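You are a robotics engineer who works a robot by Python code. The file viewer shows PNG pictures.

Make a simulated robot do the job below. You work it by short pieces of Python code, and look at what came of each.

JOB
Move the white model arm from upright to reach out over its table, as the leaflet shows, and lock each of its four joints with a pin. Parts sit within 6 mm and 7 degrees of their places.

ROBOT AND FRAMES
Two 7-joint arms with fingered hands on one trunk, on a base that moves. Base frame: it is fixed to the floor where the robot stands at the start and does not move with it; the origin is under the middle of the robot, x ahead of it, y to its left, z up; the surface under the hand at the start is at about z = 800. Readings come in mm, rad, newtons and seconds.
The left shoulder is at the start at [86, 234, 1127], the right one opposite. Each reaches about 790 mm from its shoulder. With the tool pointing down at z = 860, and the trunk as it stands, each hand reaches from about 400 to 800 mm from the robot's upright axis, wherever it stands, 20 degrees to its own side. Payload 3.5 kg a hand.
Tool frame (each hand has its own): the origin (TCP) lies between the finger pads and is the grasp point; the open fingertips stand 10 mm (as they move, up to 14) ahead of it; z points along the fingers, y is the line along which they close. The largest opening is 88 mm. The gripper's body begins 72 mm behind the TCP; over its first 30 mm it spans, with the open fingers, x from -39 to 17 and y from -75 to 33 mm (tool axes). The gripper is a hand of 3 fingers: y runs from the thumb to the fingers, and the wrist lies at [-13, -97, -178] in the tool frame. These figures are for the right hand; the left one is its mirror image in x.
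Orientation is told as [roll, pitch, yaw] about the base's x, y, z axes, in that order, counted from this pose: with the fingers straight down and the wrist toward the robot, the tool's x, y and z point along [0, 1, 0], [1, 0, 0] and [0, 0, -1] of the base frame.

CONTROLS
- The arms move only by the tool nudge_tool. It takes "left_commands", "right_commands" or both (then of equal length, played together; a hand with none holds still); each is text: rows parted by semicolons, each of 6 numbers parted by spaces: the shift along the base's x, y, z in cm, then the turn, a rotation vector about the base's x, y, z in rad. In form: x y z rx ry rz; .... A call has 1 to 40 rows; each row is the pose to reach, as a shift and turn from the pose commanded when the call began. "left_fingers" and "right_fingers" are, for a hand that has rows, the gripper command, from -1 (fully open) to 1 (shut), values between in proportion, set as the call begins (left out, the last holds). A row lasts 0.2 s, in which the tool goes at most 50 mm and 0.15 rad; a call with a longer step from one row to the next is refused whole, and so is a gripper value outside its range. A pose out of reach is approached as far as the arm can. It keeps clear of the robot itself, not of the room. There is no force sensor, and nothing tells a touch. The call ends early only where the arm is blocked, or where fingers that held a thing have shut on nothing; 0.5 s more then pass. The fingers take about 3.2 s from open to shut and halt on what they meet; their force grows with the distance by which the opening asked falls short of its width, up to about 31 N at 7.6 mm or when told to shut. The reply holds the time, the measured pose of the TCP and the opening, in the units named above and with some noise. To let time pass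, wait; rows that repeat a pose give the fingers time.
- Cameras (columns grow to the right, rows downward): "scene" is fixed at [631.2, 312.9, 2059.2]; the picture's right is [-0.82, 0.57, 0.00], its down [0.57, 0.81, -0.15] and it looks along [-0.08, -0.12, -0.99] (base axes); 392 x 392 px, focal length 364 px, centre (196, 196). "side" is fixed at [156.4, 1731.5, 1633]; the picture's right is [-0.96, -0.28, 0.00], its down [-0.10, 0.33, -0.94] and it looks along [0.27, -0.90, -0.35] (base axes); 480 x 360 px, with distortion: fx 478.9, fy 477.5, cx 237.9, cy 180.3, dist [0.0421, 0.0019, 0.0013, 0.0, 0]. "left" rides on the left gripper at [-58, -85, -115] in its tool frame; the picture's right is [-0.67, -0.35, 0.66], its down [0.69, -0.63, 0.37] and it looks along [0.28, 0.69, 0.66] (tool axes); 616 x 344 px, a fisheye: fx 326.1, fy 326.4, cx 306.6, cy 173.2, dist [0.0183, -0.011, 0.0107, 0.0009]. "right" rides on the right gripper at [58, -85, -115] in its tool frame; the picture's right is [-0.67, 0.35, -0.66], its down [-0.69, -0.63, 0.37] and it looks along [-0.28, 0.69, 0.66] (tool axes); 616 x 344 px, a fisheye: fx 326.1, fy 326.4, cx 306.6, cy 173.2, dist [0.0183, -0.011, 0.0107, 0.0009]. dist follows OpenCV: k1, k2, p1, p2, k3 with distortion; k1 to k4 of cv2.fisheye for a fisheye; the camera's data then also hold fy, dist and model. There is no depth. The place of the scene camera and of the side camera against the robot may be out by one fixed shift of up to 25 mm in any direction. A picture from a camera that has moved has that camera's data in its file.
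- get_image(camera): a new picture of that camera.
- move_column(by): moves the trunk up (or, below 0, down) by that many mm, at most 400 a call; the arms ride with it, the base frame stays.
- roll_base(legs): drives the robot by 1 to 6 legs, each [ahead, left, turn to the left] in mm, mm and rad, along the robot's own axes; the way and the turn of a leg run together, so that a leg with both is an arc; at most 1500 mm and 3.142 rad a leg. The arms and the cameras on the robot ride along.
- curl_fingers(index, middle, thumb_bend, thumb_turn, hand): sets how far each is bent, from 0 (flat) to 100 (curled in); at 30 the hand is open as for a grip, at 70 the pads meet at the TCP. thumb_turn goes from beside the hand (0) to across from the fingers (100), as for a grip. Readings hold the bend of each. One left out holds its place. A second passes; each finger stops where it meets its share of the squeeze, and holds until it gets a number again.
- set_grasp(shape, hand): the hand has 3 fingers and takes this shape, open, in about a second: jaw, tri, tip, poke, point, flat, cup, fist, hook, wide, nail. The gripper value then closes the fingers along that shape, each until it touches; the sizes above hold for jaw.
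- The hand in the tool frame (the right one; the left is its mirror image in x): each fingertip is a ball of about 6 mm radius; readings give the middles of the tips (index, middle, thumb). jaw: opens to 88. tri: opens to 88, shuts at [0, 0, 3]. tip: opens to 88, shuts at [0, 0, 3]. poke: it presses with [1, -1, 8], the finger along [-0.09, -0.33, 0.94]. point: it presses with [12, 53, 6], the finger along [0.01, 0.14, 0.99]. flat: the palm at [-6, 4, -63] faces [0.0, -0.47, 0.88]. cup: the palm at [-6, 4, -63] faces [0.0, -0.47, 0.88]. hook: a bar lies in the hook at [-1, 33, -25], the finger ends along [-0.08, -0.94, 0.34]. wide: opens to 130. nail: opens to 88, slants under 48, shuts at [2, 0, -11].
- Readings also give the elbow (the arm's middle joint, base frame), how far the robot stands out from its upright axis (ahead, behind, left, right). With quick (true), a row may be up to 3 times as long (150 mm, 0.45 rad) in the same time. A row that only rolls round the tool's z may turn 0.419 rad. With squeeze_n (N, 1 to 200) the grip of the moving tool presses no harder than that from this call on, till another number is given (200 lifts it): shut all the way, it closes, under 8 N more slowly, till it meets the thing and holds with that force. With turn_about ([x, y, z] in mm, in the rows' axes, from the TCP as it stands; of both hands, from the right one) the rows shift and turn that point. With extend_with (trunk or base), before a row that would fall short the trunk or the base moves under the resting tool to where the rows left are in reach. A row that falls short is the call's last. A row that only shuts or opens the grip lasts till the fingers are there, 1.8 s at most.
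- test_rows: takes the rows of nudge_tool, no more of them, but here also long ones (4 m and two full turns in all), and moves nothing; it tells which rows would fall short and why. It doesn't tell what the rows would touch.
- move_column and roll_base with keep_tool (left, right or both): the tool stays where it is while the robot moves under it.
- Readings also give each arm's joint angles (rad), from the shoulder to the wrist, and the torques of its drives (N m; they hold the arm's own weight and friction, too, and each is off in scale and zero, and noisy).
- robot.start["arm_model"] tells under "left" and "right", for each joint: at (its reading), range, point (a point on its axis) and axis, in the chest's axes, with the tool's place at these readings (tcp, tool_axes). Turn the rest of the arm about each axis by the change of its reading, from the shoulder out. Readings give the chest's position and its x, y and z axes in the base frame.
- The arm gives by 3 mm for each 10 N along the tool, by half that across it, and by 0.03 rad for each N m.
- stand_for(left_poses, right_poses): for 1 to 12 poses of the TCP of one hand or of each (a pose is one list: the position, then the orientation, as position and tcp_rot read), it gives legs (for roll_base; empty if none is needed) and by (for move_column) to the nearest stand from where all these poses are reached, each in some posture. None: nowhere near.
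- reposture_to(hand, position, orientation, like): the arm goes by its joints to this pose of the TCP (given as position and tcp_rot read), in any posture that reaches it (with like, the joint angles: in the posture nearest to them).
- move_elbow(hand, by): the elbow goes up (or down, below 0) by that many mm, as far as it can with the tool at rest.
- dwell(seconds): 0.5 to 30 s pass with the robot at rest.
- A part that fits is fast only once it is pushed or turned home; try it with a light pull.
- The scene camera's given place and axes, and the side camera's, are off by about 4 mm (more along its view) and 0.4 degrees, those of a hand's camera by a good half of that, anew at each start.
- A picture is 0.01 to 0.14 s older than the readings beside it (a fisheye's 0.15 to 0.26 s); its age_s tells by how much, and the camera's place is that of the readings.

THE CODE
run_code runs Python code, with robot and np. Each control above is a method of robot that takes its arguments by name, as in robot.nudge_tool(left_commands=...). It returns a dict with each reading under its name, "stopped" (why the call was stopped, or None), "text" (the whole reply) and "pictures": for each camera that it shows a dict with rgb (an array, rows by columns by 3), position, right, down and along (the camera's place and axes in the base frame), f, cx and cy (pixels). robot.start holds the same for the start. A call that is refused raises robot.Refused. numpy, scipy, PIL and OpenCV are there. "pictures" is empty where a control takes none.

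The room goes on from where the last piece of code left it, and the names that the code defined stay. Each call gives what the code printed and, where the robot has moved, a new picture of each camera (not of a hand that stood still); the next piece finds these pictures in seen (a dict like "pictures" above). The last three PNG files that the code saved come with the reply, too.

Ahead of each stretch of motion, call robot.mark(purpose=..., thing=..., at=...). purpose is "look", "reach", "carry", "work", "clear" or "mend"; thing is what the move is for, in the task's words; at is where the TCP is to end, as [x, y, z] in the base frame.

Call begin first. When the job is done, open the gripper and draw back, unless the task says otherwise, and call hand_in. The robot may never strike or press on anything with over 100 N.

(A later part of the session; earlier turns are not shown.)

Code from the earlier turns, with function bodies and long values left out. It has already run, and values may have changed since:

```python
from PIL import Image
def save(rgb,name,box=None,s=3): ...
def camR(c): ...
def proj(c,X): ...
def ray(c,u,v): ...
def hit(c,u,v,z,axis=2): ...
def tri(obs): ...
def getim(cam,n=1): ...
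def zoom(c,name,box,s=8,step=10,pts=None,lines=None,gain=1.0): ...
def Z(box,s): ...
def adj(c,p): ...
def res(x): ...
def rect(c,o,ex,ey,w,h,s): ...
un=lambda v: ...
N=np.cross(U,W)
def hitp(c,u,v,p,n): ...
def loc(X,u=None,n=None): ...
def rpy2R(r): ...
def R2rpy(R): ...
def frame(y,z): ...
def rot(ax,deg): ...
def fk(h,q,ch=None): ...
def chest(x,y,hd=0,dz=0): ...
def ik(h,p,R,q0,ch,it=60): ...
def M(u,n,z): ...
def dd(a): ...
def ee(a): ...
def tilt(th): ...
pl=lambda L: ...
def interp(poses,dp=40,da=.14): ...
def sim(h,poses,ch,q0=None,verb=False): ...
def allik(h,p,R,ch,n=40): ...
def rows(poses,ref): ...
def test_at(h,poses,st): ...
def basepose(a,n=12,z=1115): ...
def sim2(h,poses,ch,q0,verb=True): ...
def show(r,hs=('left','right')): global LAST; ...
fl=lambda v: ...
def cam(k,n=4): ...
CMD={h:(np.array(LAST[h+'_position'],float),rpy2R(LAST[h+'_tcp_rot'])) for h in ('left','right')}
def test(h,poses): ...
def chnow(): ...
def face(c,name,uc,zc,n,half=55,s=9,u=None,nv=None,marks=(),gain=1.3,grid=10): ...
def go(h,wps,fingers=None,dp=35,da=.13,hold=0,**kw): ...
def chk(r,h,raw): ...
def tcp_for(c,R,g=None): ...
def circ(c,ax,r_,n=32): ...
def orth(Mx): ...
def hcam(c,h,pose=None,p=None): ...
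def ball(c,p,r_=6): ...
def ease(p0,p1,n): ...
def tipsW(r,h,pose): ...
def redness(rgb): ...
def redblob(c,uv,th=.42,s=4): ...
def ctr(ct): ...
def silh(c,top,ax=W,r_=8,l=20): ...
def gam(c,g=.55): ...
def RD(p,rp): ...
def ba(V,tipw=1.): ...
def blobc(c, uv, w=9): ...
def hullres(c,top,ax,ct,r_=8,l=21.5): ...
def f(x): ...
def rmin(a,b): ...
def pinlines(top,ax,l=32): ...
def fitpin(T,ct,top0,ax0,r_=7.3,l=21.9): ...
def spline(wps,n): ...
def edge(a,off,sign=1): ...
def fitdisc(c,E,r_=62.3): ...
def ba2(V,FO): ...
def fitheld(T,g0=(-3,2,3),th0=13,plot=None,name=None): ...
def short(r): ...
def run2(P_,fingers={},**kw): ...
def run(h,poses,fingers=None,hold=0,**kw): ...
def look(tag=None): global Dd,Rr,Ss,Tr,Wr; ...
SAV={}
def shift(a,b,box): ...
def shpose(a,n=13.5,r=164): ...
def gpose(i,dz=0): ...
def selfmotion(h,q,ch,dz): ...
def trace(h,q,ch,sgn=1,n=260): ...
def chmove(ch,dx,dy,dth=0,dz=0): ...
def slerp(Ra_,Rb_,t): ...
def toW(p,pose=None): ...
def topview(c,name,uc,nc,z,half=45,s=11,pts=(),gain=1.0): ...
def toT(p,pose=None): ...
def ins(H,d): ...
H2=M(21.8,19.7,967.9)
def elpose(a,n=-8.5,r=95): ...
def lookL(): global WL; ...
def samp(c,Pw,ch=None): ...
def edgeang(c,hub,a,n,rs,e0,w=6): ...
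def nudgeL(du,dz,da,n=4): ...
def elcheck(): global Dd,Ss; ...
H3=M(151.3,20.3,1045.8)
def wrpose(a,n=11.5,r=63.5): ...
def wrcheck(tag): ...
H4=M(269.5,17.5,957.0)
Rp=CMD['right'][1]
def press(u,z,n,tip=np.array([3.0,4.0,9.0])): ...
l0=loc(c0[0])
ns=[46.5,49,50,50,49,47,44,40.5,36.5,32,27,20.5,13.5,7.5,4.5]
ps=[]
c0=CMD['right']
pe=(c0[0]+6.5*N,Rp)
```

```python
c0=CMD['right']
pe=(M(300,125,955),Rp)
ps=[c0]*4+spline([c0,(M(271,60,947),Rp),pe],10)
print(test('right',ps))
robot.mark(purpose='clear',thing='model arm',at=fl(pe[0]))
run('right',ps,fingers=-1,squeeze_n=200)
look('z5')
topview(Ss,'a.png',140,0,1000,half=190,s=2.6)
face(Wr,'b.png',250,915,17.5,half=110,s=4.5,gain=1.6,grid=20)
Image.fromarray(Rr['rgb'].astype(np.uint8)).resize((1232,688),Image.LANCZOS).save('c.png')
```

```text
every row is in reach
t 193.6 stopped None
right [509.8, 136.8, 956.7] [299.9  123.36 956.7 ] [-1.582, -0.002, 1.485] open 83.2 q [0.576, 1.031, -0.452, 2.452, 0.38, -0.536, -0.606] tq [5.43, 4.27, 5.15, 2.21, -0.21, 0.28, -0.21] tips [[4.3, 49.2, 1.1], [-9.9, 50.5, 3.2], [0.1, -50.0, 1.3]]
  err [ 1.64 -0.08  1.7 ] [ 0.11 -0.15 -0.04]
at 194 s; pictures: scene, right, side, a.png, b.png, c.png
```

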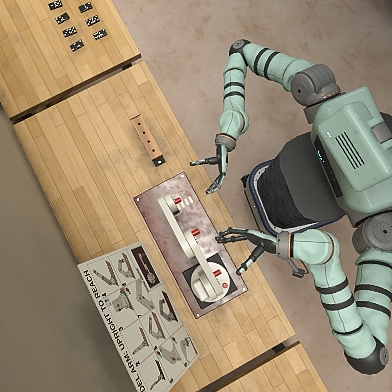

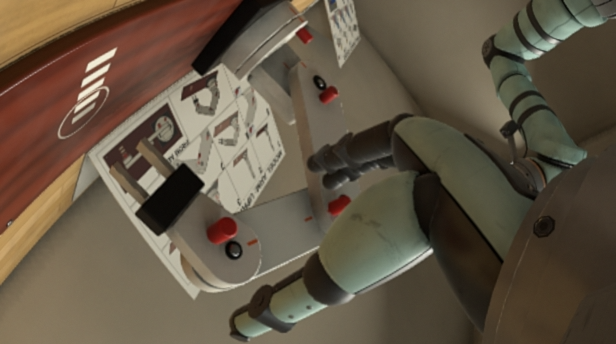

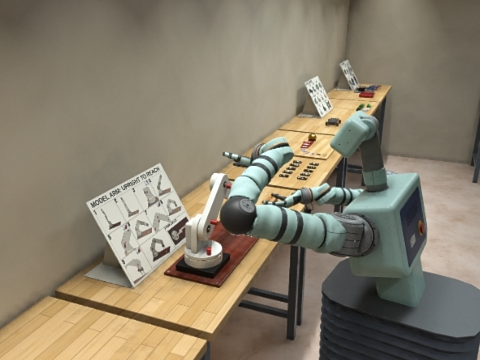

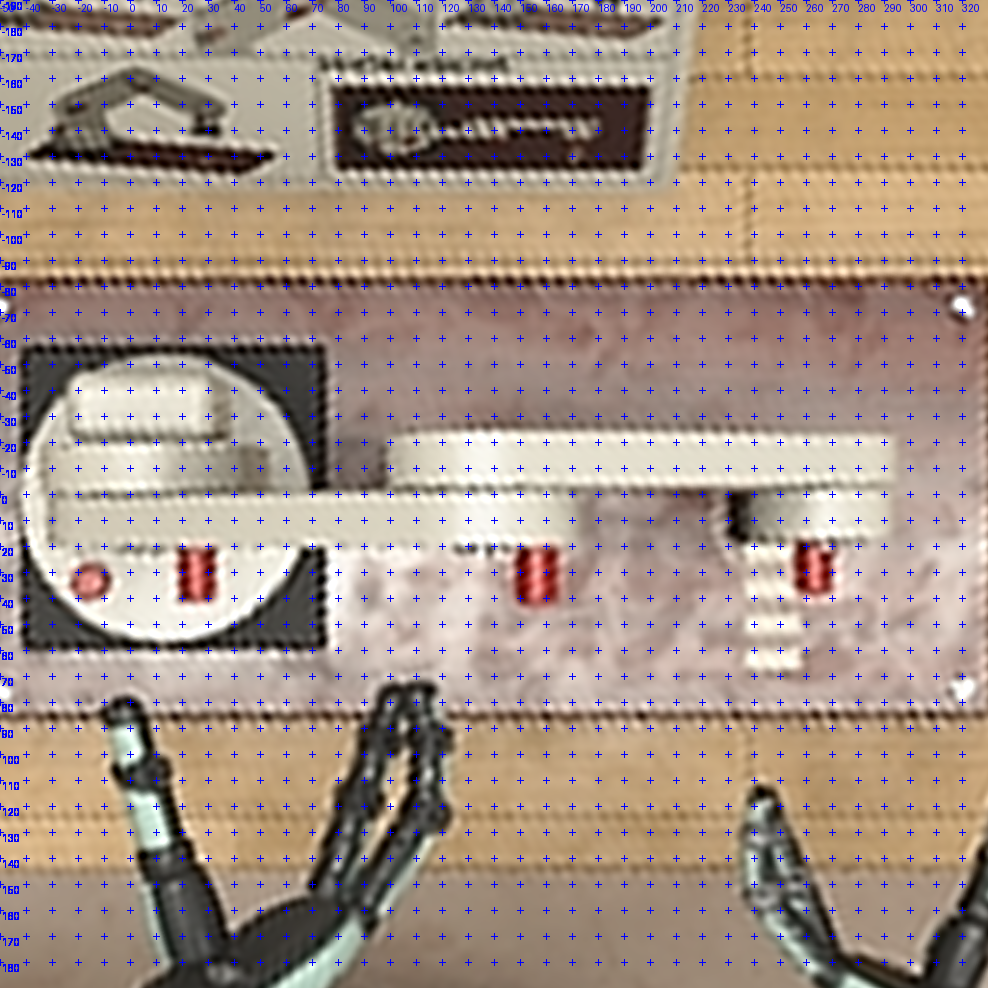

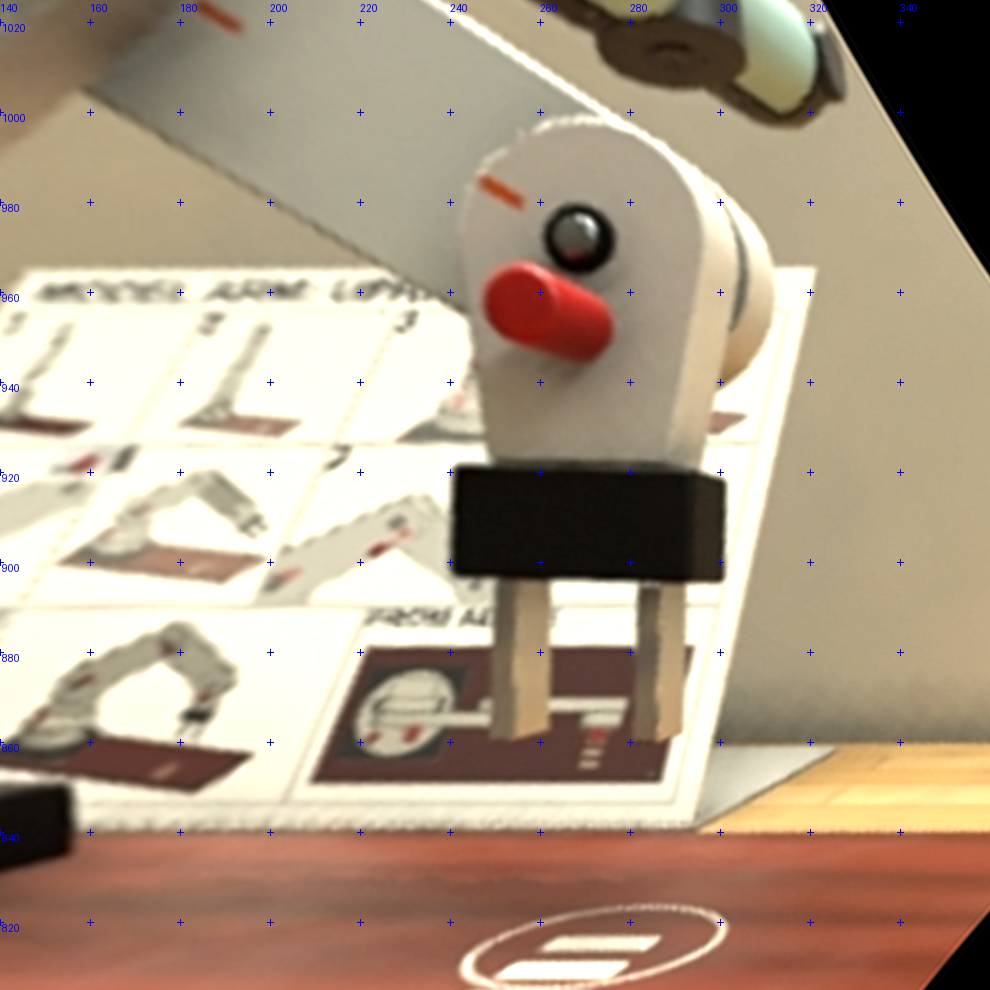

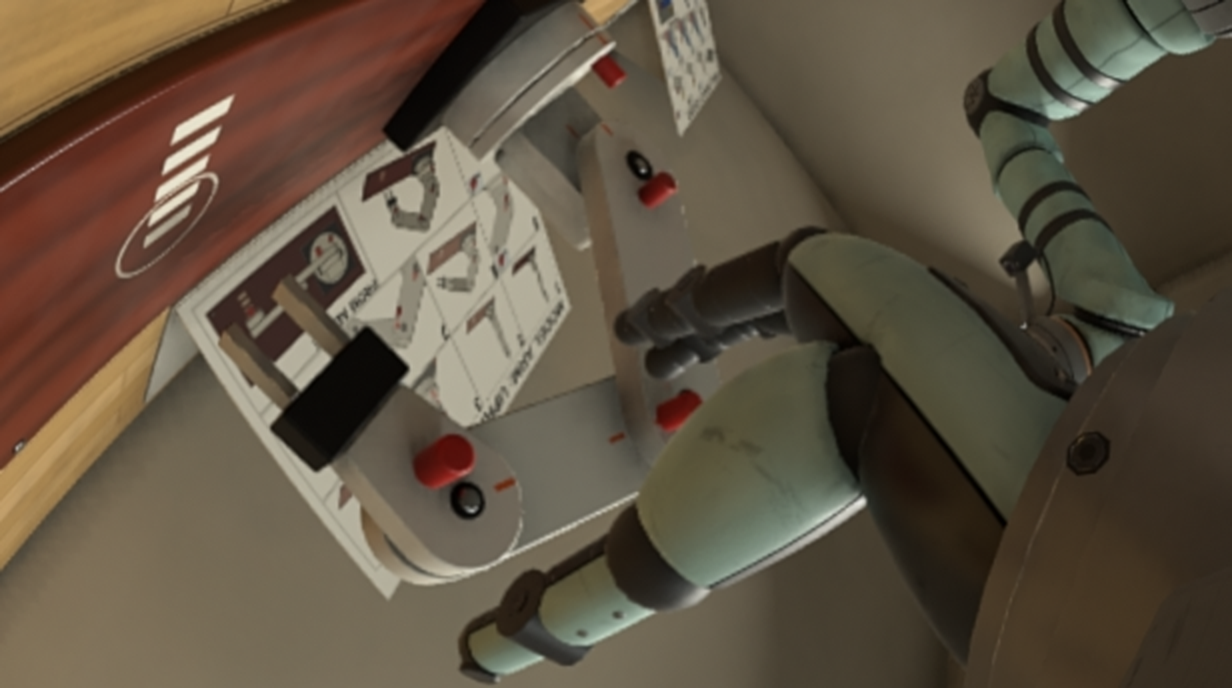

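```python
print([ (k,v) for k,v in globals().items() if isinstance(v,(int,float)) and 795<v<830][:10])
ims=[]
for key in ('z1','z5'):
    c=hcam(SAV[key][0],'right',SAV[key][1])
    topview(c,'t.png',270,20,812,half=50,s=5); ims.append(Image.open('t.png').copy())
im=Image.new('RGB',(1000,500)); im.paste(ims[0],(0,0)); im.paste(ims[1],(500,0)); im.save('a.png')
ims=[]
for H in (H2,H3,H4):
    l=loc(H); topview(Ss,'t.png',l[0],25,l[2],half=30,s=7); ims.append(Image.open('t.png').copy())
im=Image.new('RGB',(1260,420))
for i,x in enumerate(ims): im.paste(x,(420*i,0))
im.save('b.png')
a=Image.fromarray(np.clip(Dd['rgb'],0,255).astype(np.uint8)).crop((165,165,255,285)).resize((720,960),Image.LANCZOS)
b=Image.fromarray(np.clip(Rr['rgb']*1.6,0,255).astype(np.uint8)).crop((265,0,355,120)).resize((720,960),Image.LANCZOS)
im=Image.new('RGB',(1440,960)); im.paste(a,(0,0)); im.paste(b,(720,0)); im.save('c.png')
```

```text
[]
at 194 s; pictures: t.png, b.png, c.png
```

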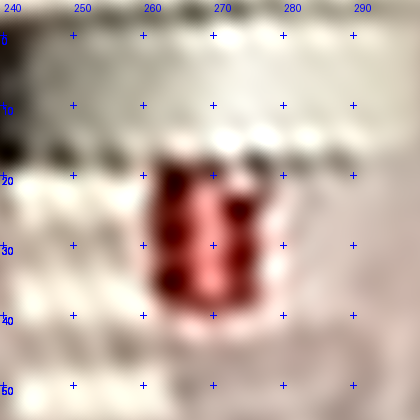

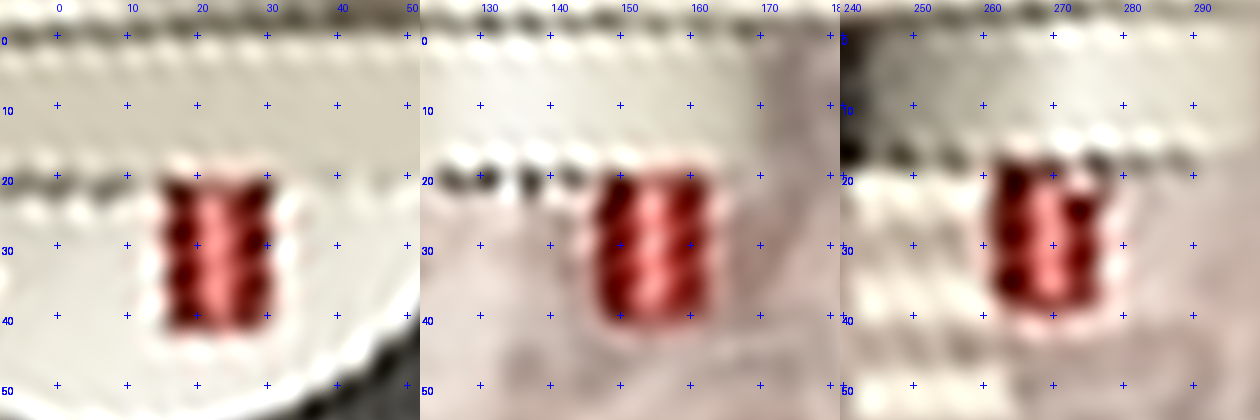

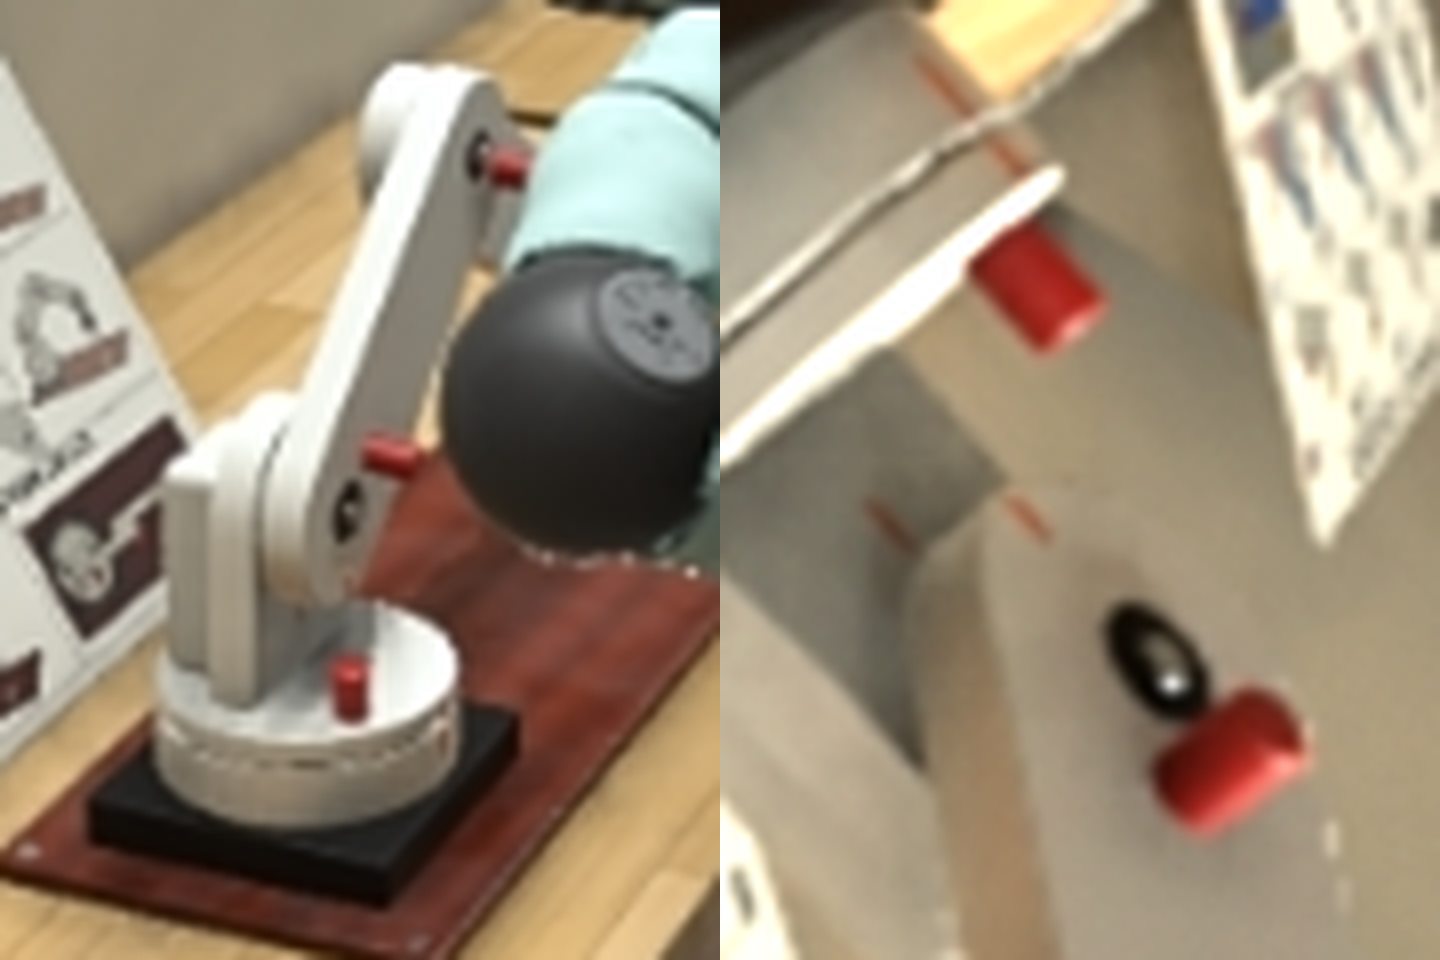

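```python
im=Image.new('RGB',(1500,1000))
for j,zz in enumerate((806,812)):
    for i,key in enumerate(('z1','z3','z5')):
        c=hcam(SAV[key][0],'right',SAV[key][1])
        topview(c,'t.png',270,20,zz,half=50,s=5); im.paste(Image.open('t.png').copy(),(500*i,500*j))
im.save('t.png')
```

```text
at 194 s; pictures: t.png
```

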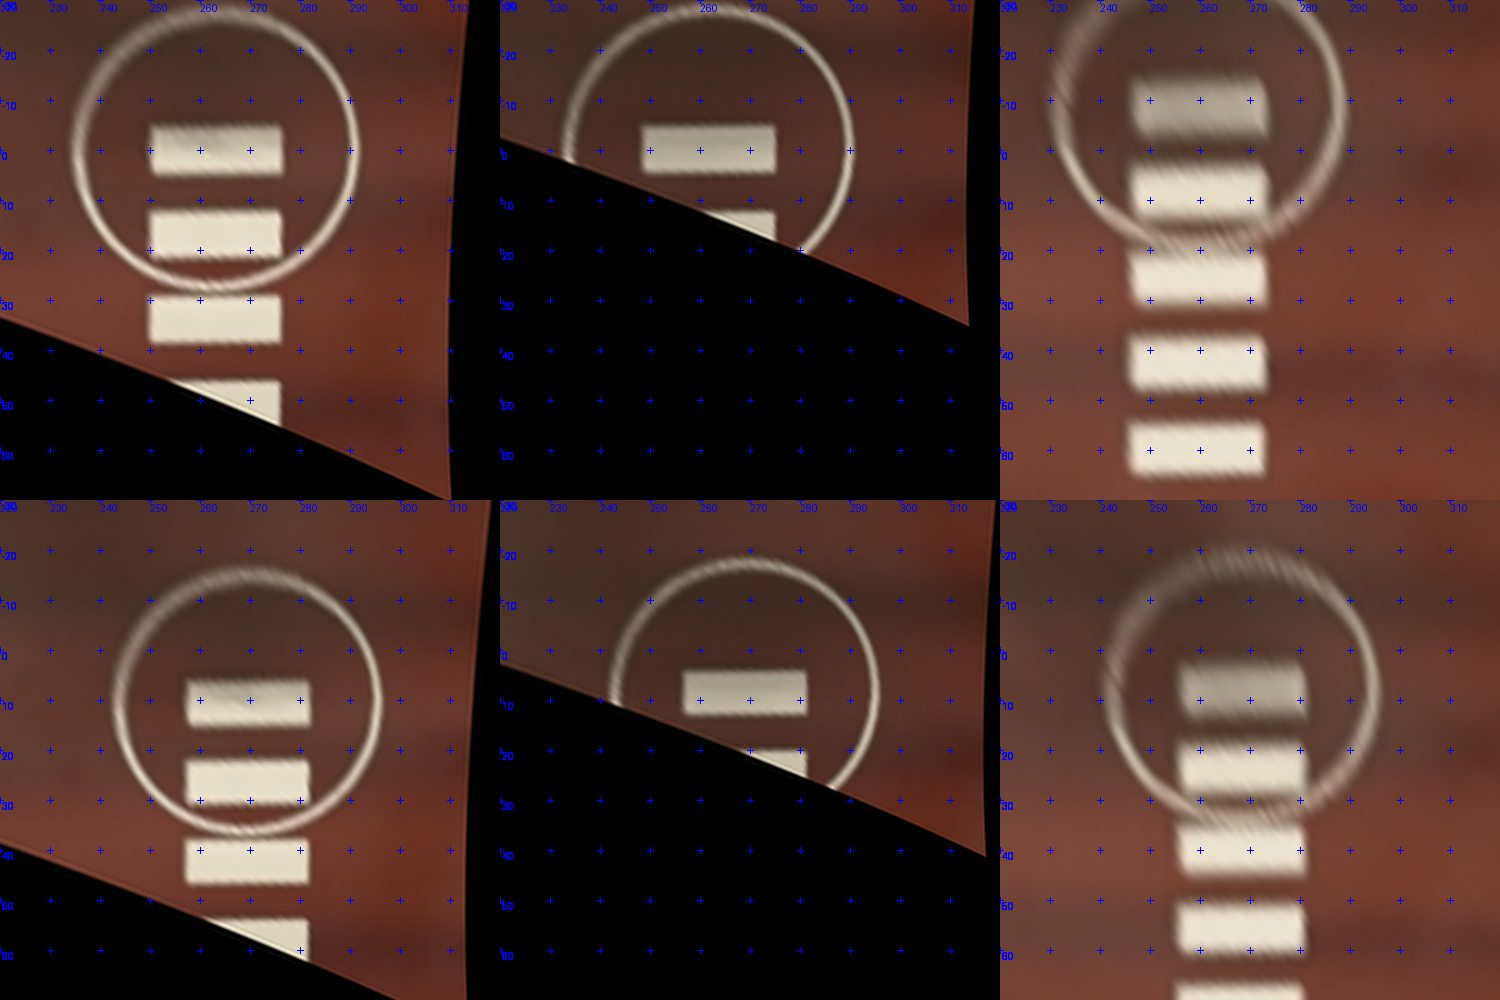

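Request:
hand_in()

```text
Handed in.
```

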